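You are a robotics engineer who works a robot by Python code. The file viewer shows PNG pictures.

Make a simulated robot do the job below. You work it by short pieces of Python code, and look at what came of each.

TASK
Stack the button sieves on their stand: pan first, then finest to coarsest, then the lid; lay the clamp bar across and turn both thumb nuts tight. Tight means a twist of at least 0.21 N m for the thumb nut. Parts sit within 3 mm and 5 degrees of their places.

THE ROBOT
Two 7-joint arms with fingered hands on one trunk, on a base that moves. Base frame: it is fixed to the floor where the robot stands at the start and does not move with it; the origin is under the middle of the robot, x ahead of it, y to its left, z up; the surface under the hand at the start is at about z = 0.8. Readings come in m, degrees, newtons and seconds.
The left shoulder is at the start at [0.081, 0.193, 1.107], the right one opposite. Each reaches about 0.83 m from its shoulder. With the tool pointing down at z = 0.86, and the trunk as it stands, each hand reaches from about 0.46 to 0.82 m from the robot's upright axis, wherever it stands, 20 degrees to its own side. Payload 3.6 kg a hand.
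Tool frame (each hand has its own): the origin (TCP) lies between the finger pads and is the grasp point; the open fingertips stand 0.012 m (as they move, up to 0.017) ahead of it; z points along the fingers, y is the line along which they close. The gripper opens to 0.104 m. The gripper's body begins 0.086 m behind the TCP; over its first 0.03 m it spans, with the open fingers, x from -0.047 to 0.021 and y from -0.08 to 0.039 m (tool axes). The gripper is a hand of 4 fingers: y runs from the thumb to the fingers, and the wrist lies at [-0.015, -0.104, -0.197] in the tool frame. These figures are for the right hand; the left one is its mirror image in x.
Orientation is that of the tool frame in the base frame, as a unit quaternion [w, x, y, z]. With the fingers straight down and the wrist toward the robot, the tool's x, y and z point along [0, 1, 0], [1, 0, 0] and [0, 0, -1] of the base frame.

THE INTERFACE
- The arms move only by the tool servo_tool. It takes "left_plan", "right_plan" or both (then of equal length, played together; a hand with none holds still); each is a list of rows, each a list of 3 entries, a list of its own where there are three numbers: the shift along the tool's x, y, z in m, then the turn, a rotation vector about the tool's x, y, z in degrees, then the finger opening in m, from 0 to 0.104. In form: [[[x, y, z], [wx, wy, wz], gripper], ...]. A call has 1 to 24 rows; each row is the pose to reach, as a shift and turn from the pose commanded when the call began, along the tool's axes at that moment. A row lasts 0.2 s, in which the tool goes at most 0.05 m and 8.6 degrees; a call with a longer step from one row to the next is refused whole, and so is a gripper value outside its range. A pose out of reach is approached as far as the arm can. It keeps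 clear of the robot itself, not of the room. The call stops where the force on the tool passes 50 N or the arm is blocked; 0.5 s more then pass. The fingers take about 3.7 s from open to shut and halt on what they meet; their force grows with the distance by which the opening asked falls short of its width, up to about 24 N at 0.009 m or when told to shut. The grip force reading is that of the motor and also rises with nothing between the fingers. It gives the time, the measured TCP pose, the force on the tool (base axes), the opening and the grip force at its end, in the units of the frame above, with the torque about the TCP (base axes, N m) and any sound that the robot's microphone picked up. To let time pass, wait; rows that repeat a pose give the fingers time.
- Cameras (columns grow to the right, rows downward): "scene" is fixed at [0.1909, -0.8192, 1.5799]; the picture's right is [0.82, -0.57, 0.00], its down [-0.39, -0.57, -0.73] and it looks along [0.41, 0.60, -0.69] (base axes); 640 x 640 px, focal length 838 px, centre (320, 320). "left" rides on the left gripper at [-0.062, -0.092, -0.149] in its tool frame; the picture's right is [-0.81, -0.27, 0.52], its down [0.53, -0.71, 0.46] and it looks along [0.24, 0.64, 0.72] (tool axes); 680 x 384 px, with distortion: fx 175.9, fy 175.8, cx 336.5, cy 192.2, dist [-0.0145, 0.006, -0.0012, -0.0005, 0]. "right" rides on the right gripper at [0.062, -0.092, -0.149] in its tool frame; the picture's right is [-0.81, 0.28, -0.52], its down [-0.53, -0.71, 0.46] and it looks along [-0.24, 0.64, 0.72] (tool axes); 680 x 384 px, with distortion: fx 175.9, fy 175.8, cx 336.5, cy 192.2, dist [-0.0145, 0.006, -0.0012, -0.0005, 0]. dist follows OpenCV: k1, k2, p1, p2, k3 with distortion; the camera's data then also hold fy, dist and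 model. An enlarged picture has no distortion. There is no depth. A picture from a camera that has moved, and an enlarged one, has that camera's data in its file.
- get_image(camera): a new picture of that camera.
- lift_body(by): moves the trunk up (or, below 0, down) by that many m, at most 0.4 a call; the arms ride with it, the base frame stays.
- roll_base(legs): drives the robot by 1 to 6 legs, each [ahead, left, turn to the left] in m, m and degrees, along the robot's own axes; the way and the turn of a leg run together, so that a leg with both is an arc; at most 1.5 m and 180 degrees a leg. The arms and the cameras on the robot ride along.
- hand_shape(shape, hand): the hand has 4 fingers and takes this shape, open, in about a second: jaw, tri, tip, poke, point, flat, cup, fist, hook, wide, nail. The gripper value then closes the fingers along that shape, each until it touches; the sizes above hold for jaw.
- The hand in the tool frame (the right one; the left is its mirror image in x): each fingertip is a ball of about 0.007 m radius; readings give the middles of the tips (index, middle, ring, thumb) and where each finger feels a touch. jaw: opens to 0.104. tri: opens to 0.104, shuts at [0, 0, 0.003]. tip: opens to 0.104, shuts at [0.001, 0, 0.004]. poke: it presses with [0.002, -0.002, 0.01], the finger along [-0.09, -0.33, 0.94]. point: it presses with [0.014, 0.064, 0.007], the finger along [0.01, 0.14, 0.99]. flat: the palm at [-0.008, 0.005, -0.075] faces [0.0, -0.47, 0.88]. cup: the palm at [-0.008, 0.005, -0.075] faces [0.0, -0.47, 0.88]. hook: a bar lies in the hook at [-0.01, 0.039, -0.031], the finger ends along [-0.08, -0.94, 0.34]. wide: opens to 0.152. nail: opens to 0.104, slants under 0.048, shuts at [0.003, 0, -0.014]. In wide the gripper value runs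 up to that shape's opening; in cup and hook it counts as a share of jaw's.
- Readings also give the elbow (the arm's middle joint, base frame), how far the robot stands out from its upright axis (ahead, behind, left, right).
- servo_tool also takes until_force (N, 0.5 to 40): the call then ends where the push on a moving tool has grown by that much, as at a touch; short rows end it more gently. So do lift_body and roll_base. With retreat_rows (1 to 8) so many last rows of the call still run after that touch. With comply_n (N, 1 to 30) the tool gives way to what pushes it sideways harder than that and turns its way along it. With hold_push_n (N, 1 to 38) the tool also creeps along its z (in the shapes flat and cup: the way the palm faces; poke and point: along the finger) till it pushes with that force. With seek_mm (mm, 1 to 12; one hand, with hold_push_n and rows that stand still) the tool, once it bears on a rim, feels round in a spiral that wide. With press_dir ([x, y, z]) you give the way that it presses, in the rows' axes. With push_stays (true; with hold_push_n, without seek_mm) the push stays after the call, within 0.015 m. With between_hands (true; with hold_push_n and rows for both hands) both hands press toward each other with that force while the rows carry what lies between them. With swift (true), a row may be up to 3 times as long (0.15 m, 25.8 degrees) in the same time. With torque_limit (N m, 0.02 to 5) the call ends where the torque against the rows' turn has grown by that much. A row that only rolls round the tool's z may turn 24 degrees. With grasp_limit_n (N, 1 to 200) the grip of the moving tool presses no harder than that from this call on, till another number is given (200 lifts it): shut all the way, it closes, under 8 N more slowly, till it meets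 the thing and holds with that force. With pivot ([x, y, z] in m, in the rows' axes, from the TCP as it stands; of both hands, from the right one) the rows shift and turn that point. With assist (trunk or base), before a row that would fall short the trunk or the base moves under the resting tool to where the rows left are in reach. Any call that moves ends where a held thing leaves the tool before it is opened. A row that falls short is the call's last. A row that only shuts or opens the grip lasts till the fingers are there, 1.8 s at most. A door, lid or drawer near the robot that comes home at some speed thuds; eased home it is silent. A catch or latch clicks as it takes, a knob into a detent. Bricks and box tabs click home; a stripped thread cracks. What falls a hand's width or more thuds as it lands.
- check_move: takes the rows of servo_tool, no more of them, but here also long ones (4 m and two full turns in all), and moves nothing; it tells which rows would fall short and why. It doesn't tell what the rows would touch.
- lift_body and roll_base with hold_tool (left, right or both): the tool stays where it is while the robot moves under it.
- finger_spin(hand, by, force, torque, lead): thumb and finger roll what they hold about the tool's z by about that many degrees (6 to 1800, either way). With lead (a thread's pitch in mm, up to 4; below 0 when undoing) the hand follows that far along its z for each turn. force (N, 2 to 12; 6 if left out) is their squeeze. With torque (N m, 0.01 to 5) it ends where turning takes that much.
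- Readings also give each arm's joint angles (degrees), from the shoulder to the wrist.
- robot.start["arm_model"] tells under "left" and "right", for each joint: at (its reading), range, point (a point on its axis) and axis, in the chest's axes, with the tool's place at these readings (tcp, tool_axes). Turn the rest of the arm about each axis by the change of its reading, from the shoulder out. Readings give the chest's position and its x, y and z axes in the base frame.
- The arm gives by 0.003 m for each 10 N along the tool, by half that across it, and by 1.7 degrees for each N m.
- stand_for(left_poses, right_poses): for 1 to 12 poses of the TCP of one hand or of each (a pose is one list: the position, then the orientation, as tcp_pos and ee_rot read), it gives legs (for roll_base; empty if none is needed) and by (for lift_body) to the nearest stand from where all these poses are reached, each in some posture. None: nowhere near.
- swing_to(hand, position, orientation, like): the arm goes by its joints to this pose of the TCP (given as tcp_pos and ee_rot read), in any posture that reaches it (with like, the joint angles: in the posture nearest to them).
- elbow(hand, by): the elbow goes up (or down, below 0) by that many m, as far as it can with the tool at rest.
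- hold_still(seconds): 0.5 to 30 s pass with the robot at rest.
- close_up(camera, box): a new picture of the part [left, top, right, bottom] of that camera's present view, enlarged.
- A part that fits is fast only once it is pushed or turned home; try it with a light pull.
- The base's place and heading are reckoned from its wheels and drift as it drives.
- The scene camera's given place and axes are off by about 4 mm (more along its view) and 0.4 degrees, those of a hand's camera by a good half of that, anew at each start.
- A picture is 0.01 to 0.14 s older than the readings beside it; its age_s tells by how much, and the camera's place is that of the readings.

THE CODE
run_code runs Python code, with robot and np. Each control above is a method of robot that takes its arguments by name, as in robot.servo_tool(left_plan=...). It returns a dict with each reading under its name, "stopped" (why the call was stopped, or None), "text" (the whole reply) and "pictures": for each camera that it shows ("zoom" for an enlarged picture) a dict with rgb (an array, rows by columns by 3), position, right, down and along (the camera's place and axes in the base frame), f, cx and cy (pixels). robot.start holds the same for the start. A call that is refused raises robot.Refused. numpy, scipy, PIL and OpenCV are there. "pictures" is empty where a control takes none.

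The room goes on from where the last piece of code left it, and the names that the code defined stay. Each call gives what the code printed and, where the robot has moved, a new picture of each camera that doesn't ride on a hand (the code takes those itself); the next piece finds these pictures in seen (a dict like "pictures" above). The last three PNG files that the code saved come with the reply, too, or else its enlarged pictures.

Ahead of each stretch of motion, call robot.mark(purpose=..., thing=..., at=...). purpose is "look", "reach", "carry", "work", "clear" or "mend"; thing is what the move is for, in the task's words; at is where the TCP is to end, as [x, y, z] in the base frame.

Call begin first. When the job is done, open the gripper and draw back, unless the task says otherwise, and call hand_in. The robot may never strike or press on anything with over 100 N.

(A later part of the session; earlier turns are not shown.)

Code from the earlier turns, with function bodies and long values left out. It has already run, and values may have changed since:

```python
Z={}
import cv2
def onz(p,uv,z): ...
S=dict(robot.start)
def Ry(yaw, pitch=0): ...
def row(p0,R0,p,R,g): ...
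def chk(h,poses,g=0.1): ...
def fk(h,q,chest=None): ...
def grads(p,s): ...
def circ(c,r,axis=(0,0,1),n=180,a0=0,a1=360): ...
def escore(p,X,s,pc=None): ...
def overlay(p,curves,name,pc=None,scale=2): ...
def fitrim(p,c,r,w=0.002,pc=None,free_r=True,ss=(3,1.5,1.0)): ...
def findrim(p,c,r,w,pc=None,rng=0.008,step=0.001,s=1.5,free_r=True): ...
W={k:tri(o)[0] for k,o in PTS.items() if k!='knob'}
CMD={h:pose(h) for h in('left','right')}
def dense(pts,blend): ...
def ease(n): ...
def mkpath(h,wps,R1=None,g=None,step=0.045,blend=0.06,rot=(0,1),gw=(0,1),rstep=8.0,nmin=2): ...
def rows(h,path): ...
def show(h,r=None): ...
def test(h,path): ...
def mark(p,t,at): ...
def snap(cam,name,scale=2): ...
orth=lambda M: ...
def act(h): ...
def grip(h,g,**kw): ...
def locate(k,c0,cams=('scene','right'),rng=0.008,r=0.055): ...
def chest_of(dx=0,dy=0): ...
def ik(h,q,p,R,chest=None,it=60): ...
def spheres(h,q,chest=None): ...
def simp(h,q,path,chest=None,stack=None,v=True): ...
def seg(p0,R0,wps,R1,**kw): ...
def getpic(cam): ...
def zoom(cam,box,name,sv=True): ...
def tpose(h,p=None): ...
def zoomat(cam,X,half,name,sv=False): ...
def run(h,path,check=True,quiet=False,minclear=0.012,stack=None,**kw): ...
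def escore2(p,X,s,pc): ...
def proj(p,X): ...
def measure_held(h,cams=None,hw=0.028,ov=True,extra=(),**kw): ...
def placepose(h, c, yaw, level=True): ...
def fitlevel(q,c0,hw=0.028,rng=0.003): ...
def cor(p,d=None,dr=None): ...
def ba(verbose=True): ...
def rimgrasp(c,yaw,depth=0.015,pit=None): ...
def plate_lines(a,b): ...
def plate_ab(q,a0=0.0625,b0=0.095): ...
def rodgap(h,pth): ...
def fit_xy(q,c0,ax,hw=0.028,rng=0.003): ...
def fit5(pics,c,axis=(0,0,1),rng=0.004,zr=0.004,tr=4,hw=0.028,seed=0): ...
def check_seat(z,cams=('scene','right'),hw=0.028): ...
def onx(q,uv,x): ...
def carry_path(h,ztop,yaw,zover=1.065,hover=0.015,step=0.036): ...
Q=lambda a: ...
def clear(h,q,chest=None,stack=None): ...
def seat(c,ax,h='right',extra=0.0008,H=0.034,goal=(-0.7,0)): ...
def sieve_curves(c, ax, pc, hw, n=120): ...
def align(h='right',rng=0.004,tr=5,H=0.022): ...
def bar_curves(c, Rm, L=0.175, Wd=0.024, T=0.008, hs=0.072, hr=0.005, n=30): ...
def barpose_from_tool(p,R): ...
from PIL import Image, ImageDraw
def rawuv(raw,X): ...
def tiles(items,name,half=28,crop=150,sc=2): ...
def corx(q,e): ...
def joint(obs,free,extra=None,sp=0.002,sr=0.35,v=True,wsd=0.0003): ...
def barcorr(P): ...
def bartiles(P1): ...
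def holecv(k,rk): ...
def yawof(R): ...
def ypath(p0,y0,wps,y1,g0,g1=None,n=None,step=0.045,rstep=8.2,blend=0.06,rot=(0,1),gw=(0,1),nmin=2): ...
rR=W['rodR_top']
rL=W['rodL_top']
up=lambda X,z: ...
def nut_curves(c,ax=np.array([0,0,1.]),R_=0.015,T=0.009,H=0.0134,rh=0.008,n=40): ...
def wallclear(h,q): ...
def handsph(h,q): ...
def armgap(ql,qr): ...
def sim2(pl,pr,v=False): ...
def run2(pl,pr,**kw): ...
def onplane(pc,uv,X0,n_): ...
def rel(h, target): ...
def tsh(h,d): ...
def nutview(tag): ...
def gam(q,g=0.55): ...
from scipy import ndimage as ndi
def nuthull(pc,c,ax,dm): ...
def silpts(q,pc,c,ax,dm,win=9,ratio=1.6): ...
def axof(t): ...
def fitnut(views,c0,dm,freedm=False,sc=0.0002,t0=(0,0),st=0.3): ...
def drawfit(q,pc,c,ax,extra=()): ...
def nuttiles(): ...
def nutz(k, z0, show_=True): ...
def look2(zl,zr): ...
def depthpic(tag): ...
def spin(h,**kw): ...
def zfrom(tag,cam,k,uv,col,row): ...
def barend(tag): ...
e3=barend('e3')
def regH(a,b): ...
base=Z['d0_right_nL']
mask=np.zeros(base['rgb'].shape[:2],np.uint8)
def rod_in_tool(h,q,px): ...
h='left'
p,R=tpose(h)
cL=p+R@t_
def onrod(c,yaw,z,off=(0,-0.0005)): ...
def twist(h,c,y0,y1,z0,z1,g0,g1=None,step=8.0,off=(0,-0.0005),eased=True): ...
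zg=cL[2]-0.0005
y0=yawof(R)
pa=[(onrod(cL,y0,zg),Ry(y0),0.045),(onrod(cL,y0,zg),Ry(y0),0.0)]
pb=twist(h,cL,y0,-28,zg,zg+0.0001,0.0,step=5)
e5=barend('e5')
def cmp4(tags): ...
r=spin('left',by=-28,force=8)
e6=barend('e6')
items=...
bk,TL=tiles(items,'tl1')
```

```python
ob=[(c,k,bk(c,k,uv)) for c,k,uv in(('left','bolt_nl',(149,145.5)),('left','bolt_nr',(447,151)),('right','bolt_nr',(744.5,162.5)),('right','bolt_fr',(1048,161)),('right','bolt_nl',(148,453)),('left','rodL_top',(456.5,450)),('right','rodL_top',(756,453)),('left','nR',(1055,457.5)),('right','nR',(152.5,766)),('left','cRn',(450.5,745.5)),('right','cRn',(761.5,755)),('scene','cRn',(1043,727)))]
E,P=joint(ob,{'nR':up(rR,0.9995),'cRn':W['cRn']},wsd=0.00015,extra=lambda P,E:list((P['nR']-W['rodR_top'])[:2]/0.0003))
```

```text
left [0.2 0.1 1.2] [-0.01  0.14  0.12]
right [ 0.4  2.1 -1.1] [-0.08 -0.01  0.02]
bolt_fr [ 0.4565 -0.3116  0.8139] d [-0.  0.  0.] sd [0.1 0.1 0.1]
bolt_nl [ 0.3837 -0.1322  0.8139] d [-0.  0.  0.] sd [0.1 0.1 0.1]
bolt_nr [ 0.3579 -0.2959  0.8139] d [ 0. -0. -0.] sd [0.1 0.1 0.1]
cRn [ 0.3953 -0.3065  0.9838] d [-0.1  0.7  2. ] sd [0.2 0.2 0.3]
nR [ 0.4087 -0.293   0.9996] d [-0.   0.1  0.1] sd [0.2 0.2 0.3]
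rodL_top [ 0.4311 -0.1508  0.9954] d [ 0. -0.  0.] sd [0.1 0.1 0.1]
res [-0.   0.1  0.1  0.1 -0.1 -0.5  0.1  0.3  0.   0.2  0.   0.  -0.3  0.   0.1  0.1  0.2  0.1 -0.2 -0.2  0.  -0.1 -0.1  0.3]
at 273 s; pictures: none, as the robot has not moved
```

```python
def nutheight(q,rod,ctr):
    # silhouette of the far top arc against the rod's top face, in mm (relative measure)
    g=q['rgb'].astype(float); G=g.mean(2); yy,xx=np.mgrid[:G.shape[0],:G.shape[1]]; m=np.hypot(xx-ctr[0],yy-ctr[1])<20
    v=np.median(G[np.hypot(xx-ctr[0],yy-ctr[1])<5]); pc=cor(q); a,b=proj(pc,np.array([rod,rod+[0,0,0.001]])); e=(b-a); s=np.linalg.norm(e); e/=s; t=np.array([-e[1],e[0]])
    def edge(o,r0,r1,sign,ch):
        rr=np.arange(r0,r1,0.1); pts=np.array(ctr)+o*t+rr[:,None]*e; pr=ndi.map_coordinates(ndi.gaussian_filter(ch,0.6),[pts[:,1],pts[:,0]],order=3); d=sign*np.gradient(pr); i=d.argmax(); sl=slice(max(0,i-15),i+16); w=np.clip(d[sl],0,None)**2
        return (rr[sl]*w).sum()/w.sum()
    top=np.mean([edge(o,3,14,-1,G) for o in np.arange(-6,6.1,1)]); sil=np.mean([edge(o,20,38,1,g[:,:,0]) for o in np.arange(-22,22.1,1)])
    return (sil-top)/s,top,sil
for tag,ctr in(('d2',(1155,381)),('d3',(1163,378)),('d4',(1163,379)),('d5',(1163,379)),('d6',(1163,378))):
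    print(tag,np.round(nutheight(Z[tag+'_right_nL'],rL,(np.array(ctr)-[768,0])/2+[148,0]),3))
```

```text
d2 [ 5.81   7.6   30.053]
d3 [ 6.132  7.3   30.847]
d4 [ 6.047  7.756 30.98 ]
d5 [ 6.217  7.72  31.596]
d6 [ 6.297  7.737 31.916]
at 273 s; pictures: none, as the robot has not moved
```

```python
mark('work','thumb nut',up(rR,0.995))
r=spin('right',by=1050,lead=1.5,torque=0.08); print(r['stopped'])
depthpic('d7'); e7=barend('e7'); Image.fromarray(np.hstack([e6,e7])).save('ends.png')
```

```text
t: 325.0
right_tcp_pos: [0.4092, -0.2941, 0.9943]
right_ee_rot: [0.001, 0.175, 0.984, 0.0]
right_contact_force: [0.0, -0.4, -0.5]
right_torque: [0.02, 0.02, 0.0]
right_finger_gap: 0.0298
right_grip_force: 0.0
right_shape: tip
right_fingertips: [[0.0073, 0.0236, 0.004], [-0.0091, -0.0024, -0.0521], [-0.0243, -0.0053, -0.0589], [-0.0078, -0.0232, 0.0042]]
right_joint angles: [144.1, 111.9, -102.6, 118.1, 119.3, -86.0, -59.6]
right_elbow: [0.1033, -0.4038, 1.1192]
fingers rolled: 1050.0
strokes: 26
yaw 69.74103608235093 [ 0.41   -0.2948  0.9932]
None
at 325 s; pictures: scene, nuts4.png, ends.png
```

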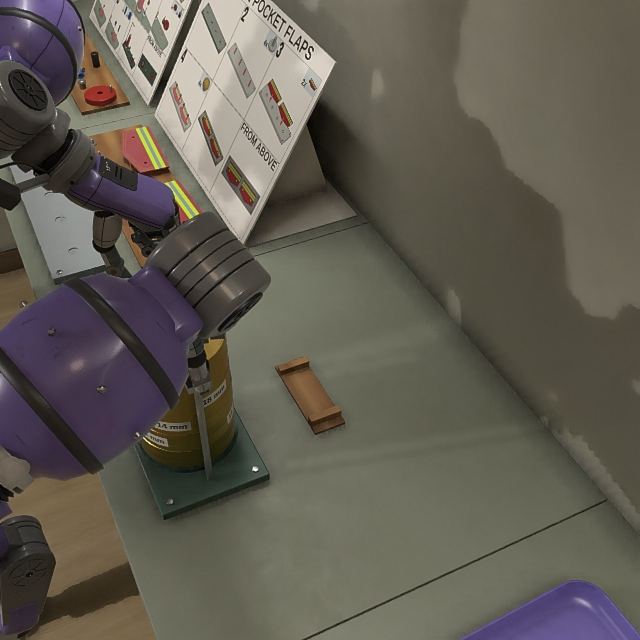

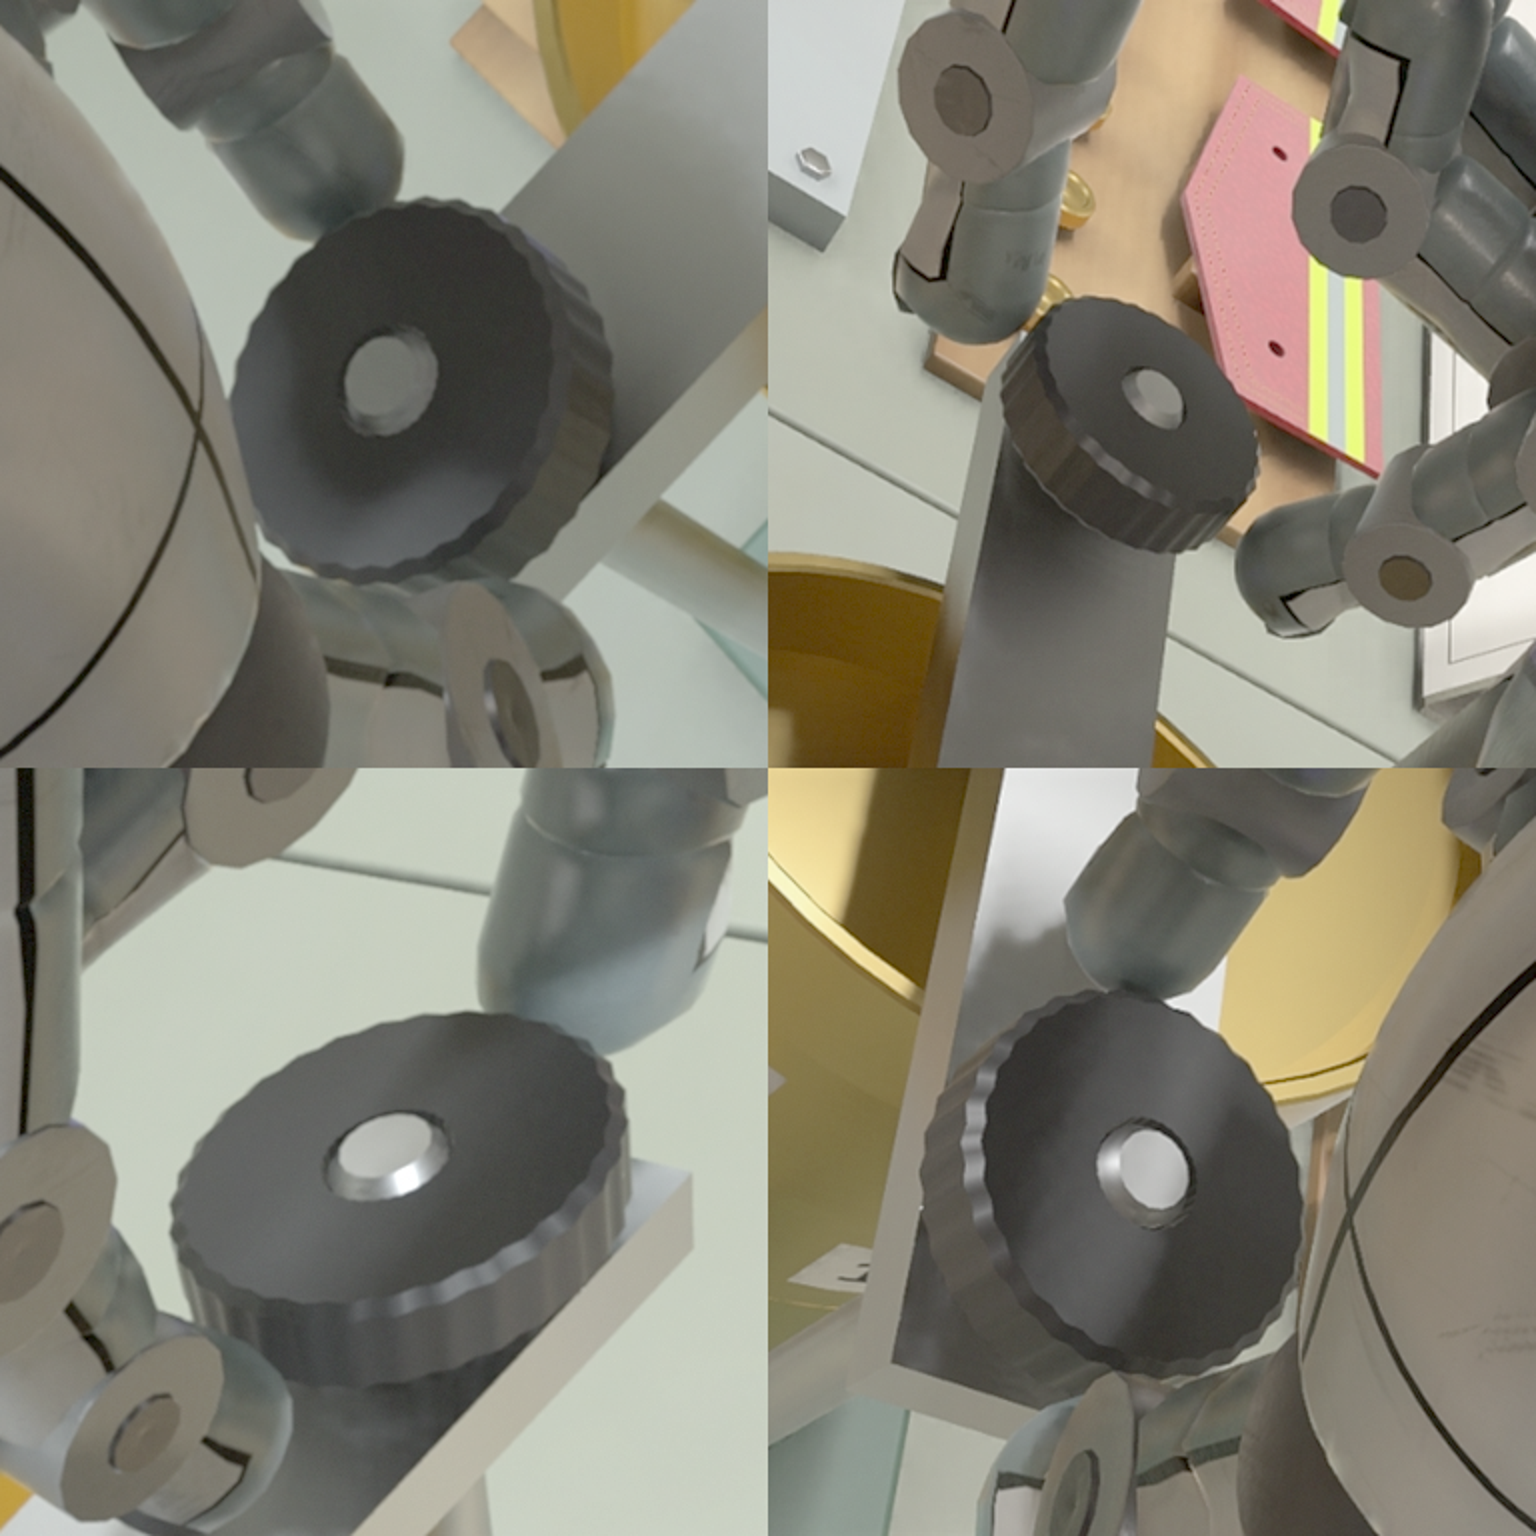

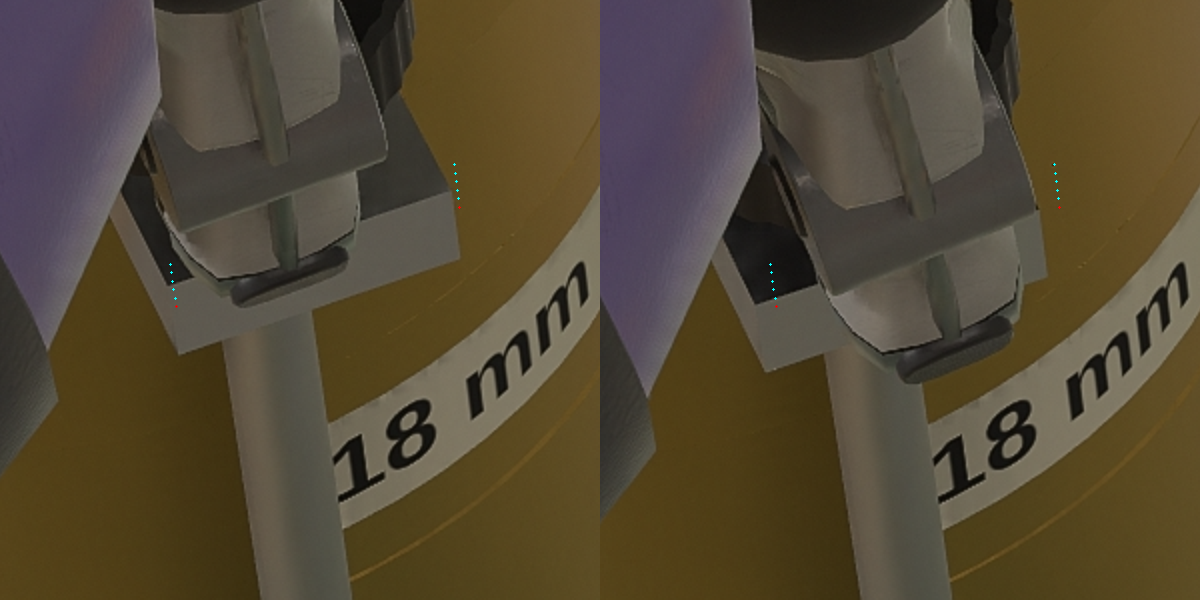

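```python
r=spin('right',by=220,lead=1.5,torque=0.07); print(r['stopped'])
depthpic('d8'); e8=barend('e8'); Image.fromarray(np.hstack([e7,e8])).save('ends.png')
```

```text
t: 330.3
right_tcp_pos: [0.4093, -0.294, 0.9947]
right_ee_rot: [0.001, 0.175, 0.984, 0.0]
right_contact_force: [0.3, -0.6, 0.4]
right_mean force: [0.04, -0.87, 0.21]
right_torque: [-0.01, 0.0, 0.05]
right_finger_gap: 0.0294
right_grip_force: 0.0
right_shape: tip
right_fingertips: [[-0.0002, 0.0252, 0.0039], [-0.0075, -0.0035, -0.052], [-0.025, -0.0062, -0.059], [0.0009, -0.0238, 0.0044]]
right_joint angles: [144.1, 111.9, -102.5, 118.1, 119.3, -86.0, -59.5]
right_elbow: [0.1056, -0.4023, 1.1231]
fingers rolled: 38.0
strokes: 1
stopped: the twist at the wrist rose to the torque asked for
yaw 69.75284625567365 [ 0.41   -0.2947  0.9936]
the twist at the wrist rose to the torque asked for
at 330 s; pictures: scene, nuts4.png, ends.png
```

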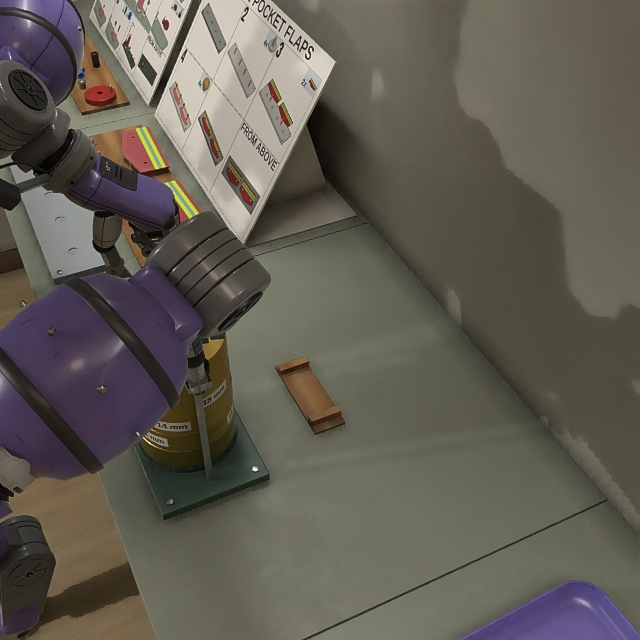

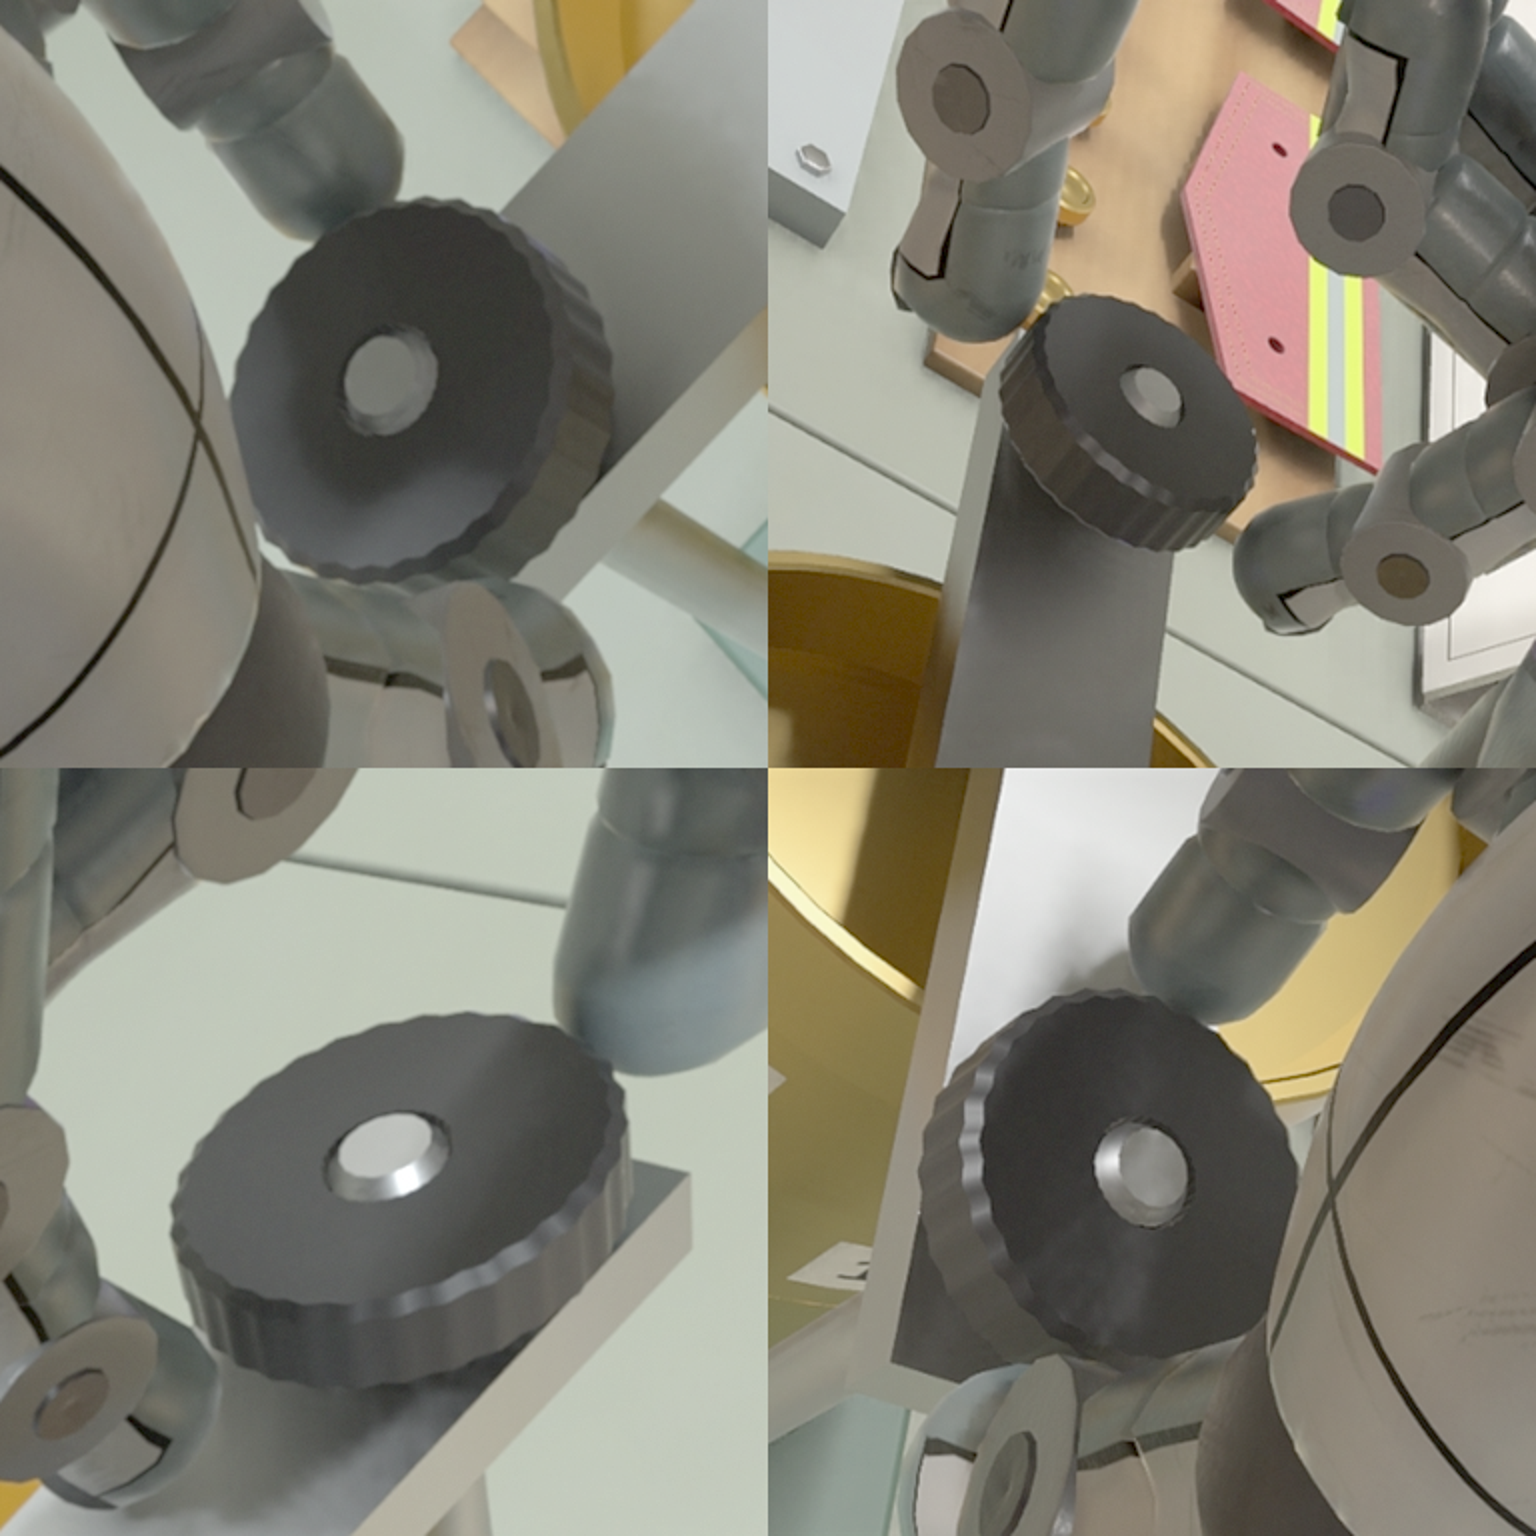

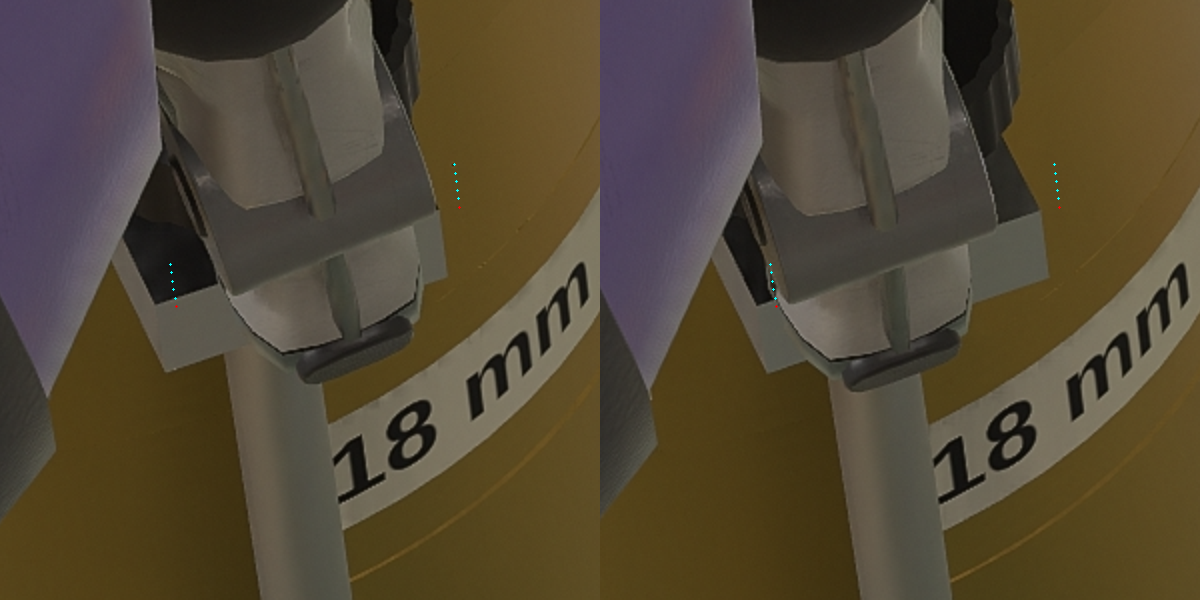

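```python
CC={}; YW={}; ZG={}; PP={}
for hh,tag,uv in(('left','d8_left_nL',(378,374)),('right','d8_right_nR',(384,398))):
    CMD[hh]=tpose(hh); p,R=CMD[hh]; q=Z[tag]; pc=cor(q)
    t_=R.T@(onz(pc,np.array(uv)/2+[148,0],p[2]+0.0008)-p); print(hh,t_)
    CC[hh]=p+R@t_; YW[hh]=yawof(R); ZG[hh]=p[2]
    a=onrod(CC[hh],YW[hh],ZG[hh]); print((a-p)*1000)
    PP[hh]=[(a,Ry(YW[hh]),0.03),(a,Ry(YW[hh]),0.0)]
mark('work','thumb nuts',up(rR,0.9945))
r=run2(PP['left'],PP['right'],grasp_limit_n=20); print(S['left_fingertips'],S['right_fingertips'])
depthpic('t0')
h='right'
pb=twist(h,CC[h],YW[h],YW[h]-48,ZG[h],ZG[h]-0.0002,0.0,step=2.0,eased=False); print(len(pb))
r=run(h,pb,torque_limit=0.26); print(S['right_fingertips'],yawof(tpose(h)[1]),S['left_torque'])
depthpic('t1')
```

```text
left [-0.0003 -0.0006 -0.0008]
[-0.2701 -0.1874  0.    ]
right [ 0.0015 -0.0003 -0.0008]
[-1.2864  0.7194  0.    ]
t 331.8 stopped: None | tcp [ 0.4324 -0.1493  0.9924] err mm [ 0.1  2.  -0.9] rot err [0.08 0.31 0.13] F [0.9, 0.2, -0.2] T [-0.01, -0.01, 0.0] gap 0.0236 grip 20.2
   elbow [0.4695, 0.1752, 1.2166] q [128.1, -15.5, -90.6, 106.0, 61.4, -87.0, 95.6] chest [0.163, 0.0903, 1.1757]
    {'left_touch': [[-0.0001, 0.0136, 0.0047], None, None, [0.0001, -0.0149, 0.0033]], 'right_touch': [[0.0011, 0.0155, 0.0047], None, None, [-0.0001, -0.0138, 0.0035]], "left joints allow a turn about the tool's z of": [130.0, -10.0], "right joints allow a turn about the tool's z of": [60.0, -80.0]}
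   actual [ 0.4313 -0.1516  0.9938] err mm [-1.  -0.2  0.5] rot [0.02 0.36 0.03]
t 331.8 stopped: None | tcp [ 0.4077 -0.2931  0.996 ] err mm [-1.   0.8  2.4] rot err [-0.02 -0.11  0.08] F [0.7, -0.5, -0.4] T [0.01, -0.03, -0.01] gap 0.0206 grip 20.2
   elbow [0.1065, -0.4004, 1.1201] q [144.0, 112.0, -102.5, 118.3, 119.3, -86.0, -59.5] chest [0.163, 0.0903, 1.1757]
    {'left_touch': [[-0.0001, 0.0136, 0.0047], None, None, [0.0001, -0.0149, 0.0033]], 'right_touch': [[0.0011, 0.0155, 0.0047], None, None, [-0.0001, -0.0138, 0.0035]], "left joints allow a turn about the tool's z of": [130.0, -10.0], "right joints allow a turn about the tool's z of": [60.0, -80.0]}
   actual [ 0.4095 -0.2942  0.9932] err mm [ 0.8 -0.2 -0.3] rot [-0.07 -0.19 -0.02]
[[0.0003, 0.0187, 0.0039], [0.0097, -0.0037, -0.0524], [0.0249, -0.0074, -0.061], [-0.0008, -0.0196, 0.0031]] [[0.0015, 0.0174, 0.0036], [-0.009, -0.0038, -0.0537], [-0.0247, -0.0069, -0.0607], [-0.0004, -0.0197, 0.0027]]
24
t 338.5 stopped: None | tcp [ 0.4074 -0.291   0.9941] err mm [-1.6  3.2  0.7] rot err [0.06 0.09 0.26] F [0.0, 4.9, -0.2] T [0.03, -0.02, 0.14] gap 0.0207 grip 20.0
   elbow [0.0435, -0.375, 1.1091] q [139.6, 124.6, -96.2, 136.1, 96.3, -70.4, -9.8] chest [0.1632, 0.0913, 1.1769]
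    {'left_touch': [[0.0002, 0.0136, 0.0045], None, None, [0.0002, -0.0146, 0.0033]], 'right_touch': [[0.001, 0.0138, 0.0038], None, None, [0.0055, -0.0127, 0.0034]], "right joints allow a turn about the tool's z of": [20.0, -130.0]}
   actual [ 0.4074 -0.2908  0.9941] err mm [-1.6  3.4  0.8] rot [0.07 0.35 0.56]
[[0.0012, 0.0184, 0.0036], [-0.0084, -0.0028, -0.0588], [-0.0242, -0.0045, -0.0661], [0.0065, -0.0181, 0.0028]] 22.31111983294153 [0.0, -0.01, -0.01]
at 339 s; pictures: scene, nuts4.png
```

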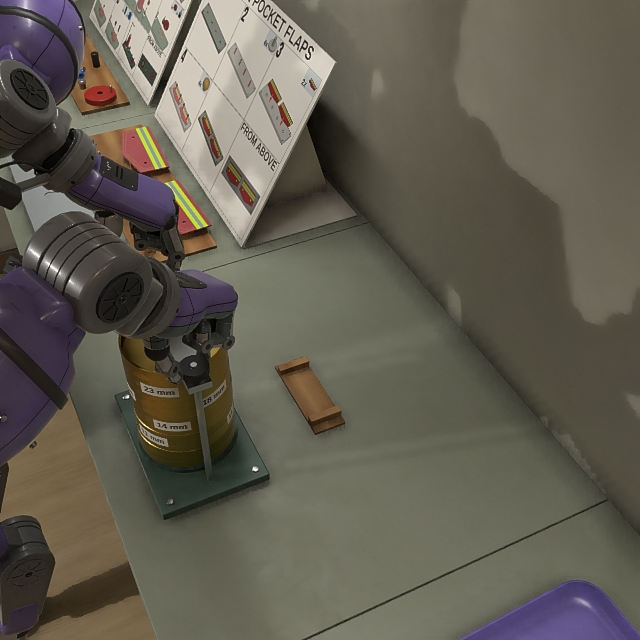

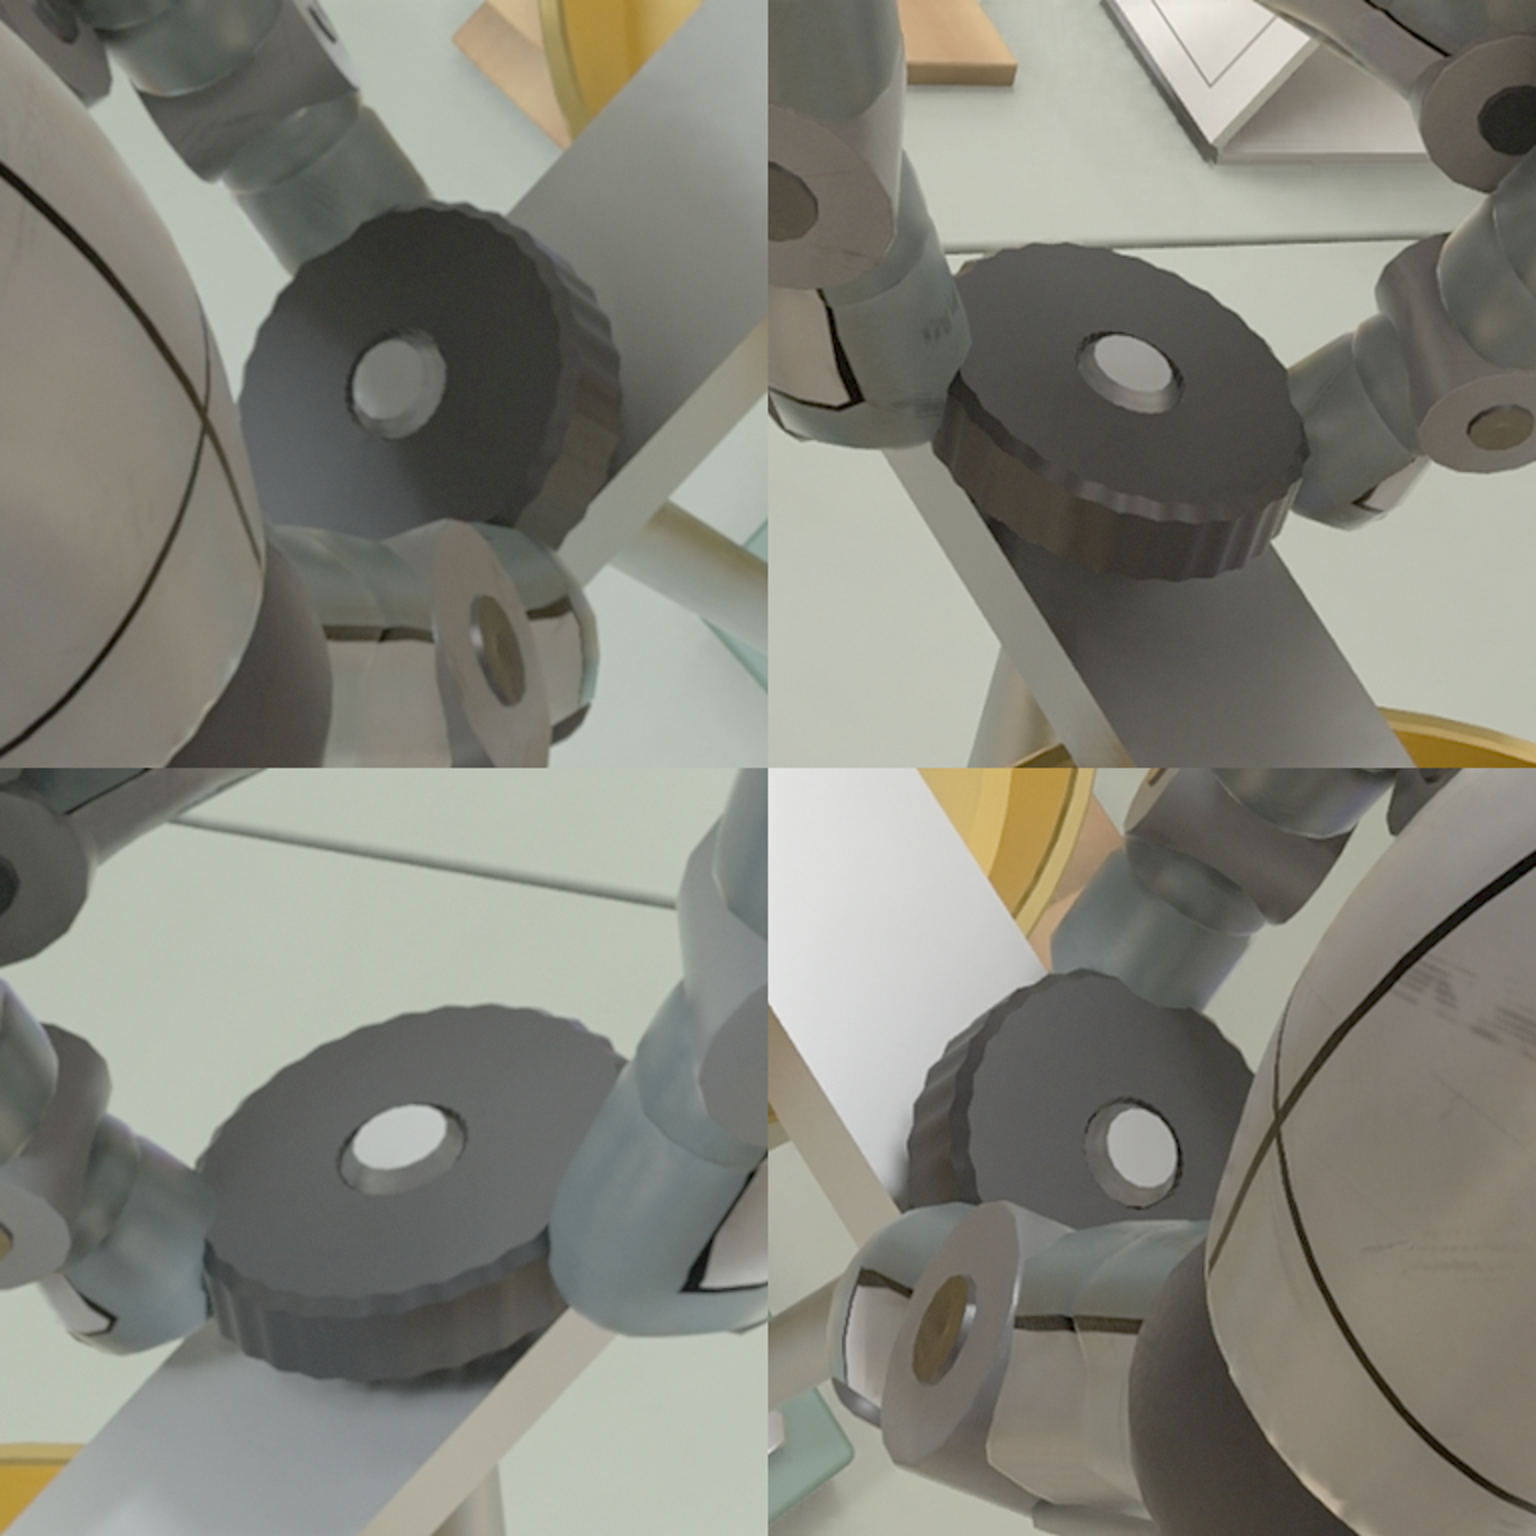

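```python
print(r['text'])
def rodface(q,ctr,rad=34):
    G=q['rgb'].astype(float).mean(2); yy,xx=np.mgrid[:G.shape[0],:G.shape[1]]; v=np.median(G[np.hypot(xx-ctr[0],yy-ctr[1])<6])
    m=(np.abs(G-v)<0.12*v)&(np.hypot(xx-ctr[0],yy-ctr[1])<rad); m=ndi.binary_opening(m,iterations=2); lab,_=ndi.label(m); m=lab==lab[int(ctr[1]),int(ctr[0])]
    return np.array([xx[m].mean()+0.5,yy[m].mean()+0.5]),m.sum()
def knurl(q,rod,ctr,a0,a1,zt=-0.0015):
    # radial profile of the far top edge, by azimuth, in a camera shifted so that the rod's top matches
    pc=cor(q); c,n_=rodface(q,ctr); sh=c-proj(pc,rod)[0]; G=ndi.gaussian_filter(q['rgb'].astype(float).mean(2),0.5); A=np.arange(a0,a1,0.5); out=[]
    rr=np.arange(0.0125,0.0175,0.00002)
    for a in np.radians(A):
        uv=proj(pc,rod+np.c_[rr*np.cos(a),rr*np.sin(a),rr*0+zt])+sh; pr=ndi.map_coordinates(G,[uv[:,1]-.5,uv[:,0]-.5],order=3); d=np.gradient(pr); i=d.argmax(); sl=slice(max(0,i-25),i+26); w=np.clip(d[sl],0,None)**2; out.append((rr[sl]*w).sum()/w.sum())
    out=np.array(out); res=out-np.polyval(np.polyfit(A,out,2),A)
    amp={n:np.mean(res*np.hanning(len(A))*np.exp(1j*n*np.radians(A)))*4 for n in range(24,42)}
    return out.mean()*1000,amp,n_
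for tag,ctr in(('d7',(387,1145)),('d8',(387,1145)),('t0',(398,1138)),('t1',(400,1137))):
    m,amp,n_=knurl(Z[tag+'_left_nR'],rR,(np.array(ctr)-[0,768])/2+[148,0],-95,-20); nb=max(amp,key=lambda n:abs(amp[n]))
    print(tag,round(m,3),nb,round(abs(amp[nb])*1000,3),[round(np.degrees(np.angle(amp[n]))/n,2) for n in(30,32)],n_)
ims=[gam(Z[t+'_left_nR'])['rgb'][80:336,212:468] for t in('t0','t1')]; Image.fromarray(np.hstack(ims)).resize((1536,768),Image.BICUBIC).save('cmp.png')
q=zoomat('scene',rR,0.045,'sR',sv=True)
```

```text
t: 338.5
left_tcp_pos: [0.4322, -0.1489, 0.9925]
left_ee_rot: [-0.001, 0.857, 0.515, -0.002]
left_contact_force: [-0.5, -1.1, 0.0]
left_torque: [0.0, -0.01, -0.01]
left_finger_gap: 0.0228
left_grip_force: 19.8
left_shape: tip
left_fingertips: [[0.0003, 0.0187, 0.0039], [0.0079, -0.0025, -0.0592], [0.0243, -0.0042, -0.066], [-0.0001, -0.0187, 0.0033]]
left_touch: [[0.0002, 0.0136, 0.0045], -, -, [0.0002, -0.0146, 0.0033]]
left_joint angles: [127.8, -15.5, -91.0, 106.0, 61.2, -86.8, 95.7]
left_elbow: [0.4688, 0.1749, 1.2165]
right_tcp_pos: [0.4074, -0.291, 0.9941]
right_ee_rot: [-0.001, 0.559, 0.829, 0.0]
right_contact_force: [0.0, 4.9, -0.2]
right_torque: [0.03, -0.02, 0.14]
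right_finger_gap: 0.0207
right_grip_force: 20.0
right_shape: tip
right_fingertips: [[0.0012, 0.0184, 0.0036], [-0.0084, -0.0028, -0.0588], [-0.0242, -0.0045, -0.0661], [0.0065, -0.0181, 0.0028]]
right_touch: [[0.001, 0.0138, 0.0038], -, -, [0.0055, -0.0127, 0.0034]]
right_joint angles: [139.6, 124.6, -96.2, 136.1, 96.3, -70.4, -9.8]
right_elbow: [0.0435, -0.375, 1.1091]
right joints allow a turn about the tool's z of: [20.0, -130.0]
trunk travel left (down, up): [-0.4, 0.136]
robot x, y, heading: [0.1095, 0.0878, 0.3]
stands out: [0.43, 0.26, 0.26, 0.54]
chest position: [0.1632, 0.0913, 1.1769]
chest axes: [[0.8819, 0.005, -0.4714], [-0.0058, 1.0, -0.0003], [0.4714, 0.003, 0.8819]]
d7 14.684 31 0.126 [np.float64(-0.25), np.float64(-3.82)] 988
d8 14.535 31 0.132 [np.float64(0.14), np.float64(-3.48)] 994
t0 14.328 30 0.133 [np.float64(-1.82), np.float64(-5.33)] 795
t1 14.41 31 0.136 [np.float64(-2.19), np.float64(5.58)] 1000
at 339 s; pictures: cmp.png, sR.png
```

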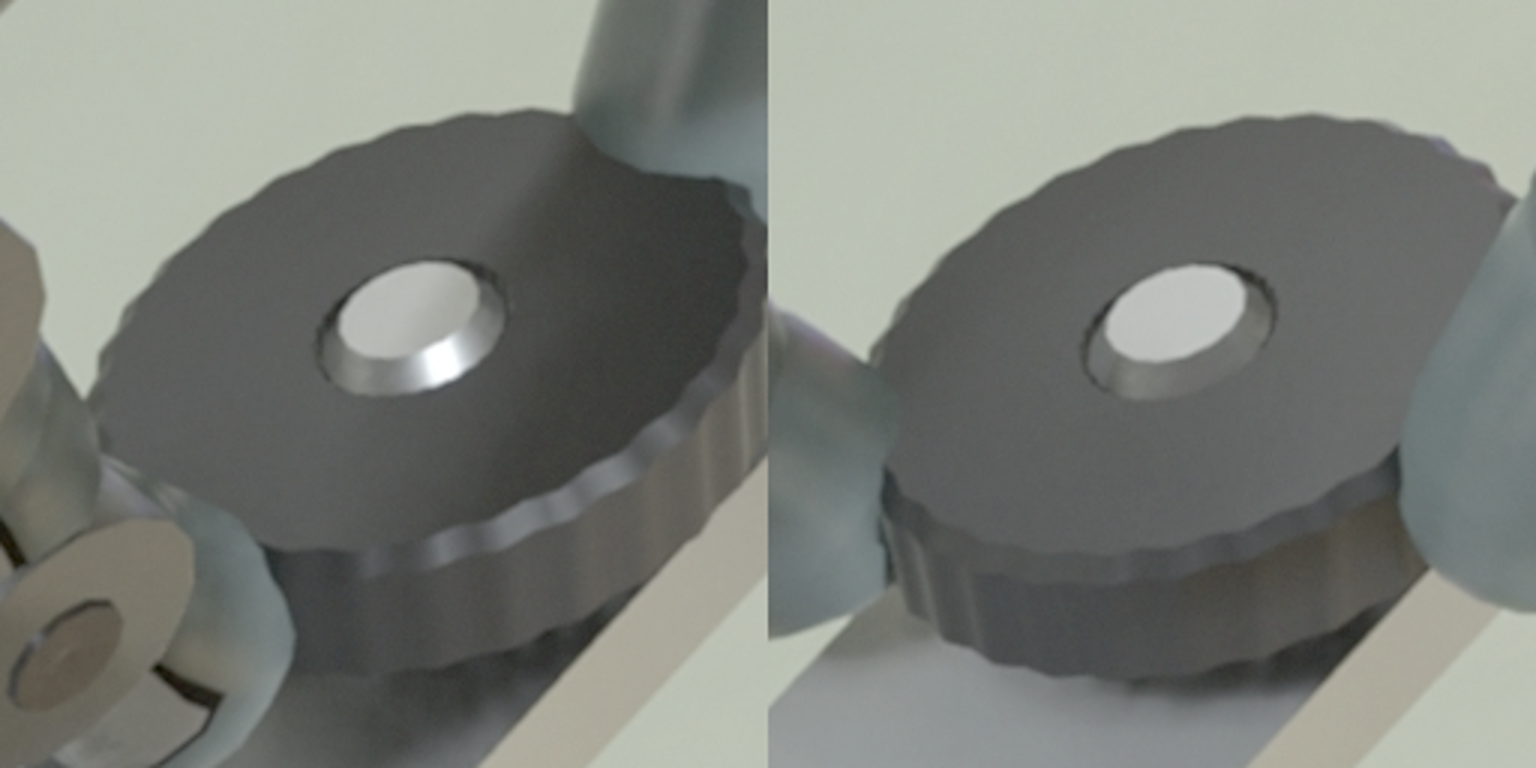

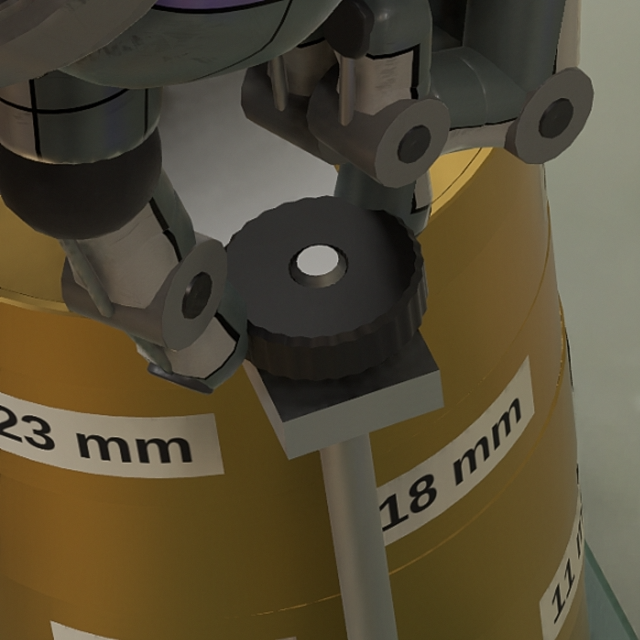

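```python
mark('work','thumb nut',up(rL,0.994))
# ease the right pinch off the half-tight nut and lift both grip limits
pl=[(CMD['left'][0],CMD['left'][1],0.034)]; pr=[(CMD['right'][0],CMD['right'][1],0.038)]
r=run2(pl,pr,grasp_limit_n=200); print(S['left_fingertips'],S['right_fingertips'])
depthpic('t2')
r=spin('left',by=200,lead=1.5,force=12,torque=0.27); print(r['stopped'])
depthpic('t3')
ims=[gam(Z[t+'_right_nL'])['rgb'][80:336,200:456] for t in('t2','t3')]; Image.fromarray(np.hstack(ims)).resize((1536,768),Image.BICUBIC).save('cmp.png')
```

```text
t 340.9 stopped: None | tcp [ 0.4323 -0.1492  0.9925] err mm [ 0.   2.1 -0.8] rot err [-0.02  0.26  0.13] F [0.8, -0.1, -0.8] T [0.02, 0.0, 0.0] gap 0.035 grip 0.0
   elbow [0.4688, 0.1749, 1.2165] q [127.8, -15.5, -90.9, 106.0, 61.2, -86.8, 95.7] chest [0.1633, 0.0909, 1.1769]
    {'left_mean force': [-0.41, -0.22, -0.01], 'right_mean force': [0.0, 0.4, -0.04], "left joints allow a turn about the tool's z of": [130.0, -10.0], "right joints allow a turn about the tool's z of": [20.0, -130.0]}
   actual [ 0.4312 -0.1514  0.994 ] err mm [-1.1 -0.1  0.6] rot [0.01 0.34 0.08]
t 340.9 stopped: None | tcp [ 0.4064 -0.2899  0.9944] err mm [-2.6  4.3  1. ] rot err [0.38 0.16 0.58] F [-0.1, 0.3, 0.0] T [0.0, -0.05, -0.03] gap 0.0405 grip 0.0
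   elbow [0.0393, -0.3774, 1.1078] q [139.5, 124.6, -96.1, 136.3, 96.4, -70.4, -9.8] chest [0.1633, 0.0909, 1.1769]
    {'left_mean force': [-0.41, -0.22, -0.01], 'right_mean force': [0.0, 0.4, -0.04], "left joints allow a turn about the tool's z of": [130.0, -10.0], "right joints allow a turn about the tool's z of": [20.0, -130.0]}
   actual [ 0.4063 -0.2909  0.9948] err mm [-2.7  3.3  1.4] rot [0.05 0.32 0.69]
[[-0.0002, 0.0241, 0.0045], [0.0079, -0.0037, -0.0478], [0.0254, -0.007, -0.057], [-0.0002, -0.0246, 0.0031]] [[0.0008, 0.0257, 0.0033], [-0.0095, -0.004, -0.0478], [-0.0246, -0.0069, -0.0553], [-0.0006, -0.0267, 0.0034]]
t: 383.4
left_tcp_pos: [0.4322, -0.1499, 0.9959]
left_ee_rot: [0.0, 0.751, 0.66, 0.0]
left_contact_force: [-0.7, -1.0, -0.7]
left_torque: [0.01, 0.0, -0.01]
left_finger_gap: 0.0441
left_grip_force: 0.2
left_shape: tip
left_fingertips: [[-0.0002, 0.0303, 0.0037], [0.0094, -0.0042, -0.0477], [0.0256, -0.0073, -0.0559], [-0.0007, -0.0305, 0.003]]
left_joint angles: [121.1, -22.6, -86.5, 99.4, 58.2, -106.1, 108.8]
left_elbow: [0.4565, 0.1354, 1.1809]
fingers rolled: 182.0
strokes: 7
stopped: the twist at the wrist rose to the torque asked for
yaw -7.335877347382577 [ 0.4328 -0.151   0.9965]
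the twist at the wrist rose to the torque asked for
at 383 s; pictures: scene, nuts4.png, cmp.png
```

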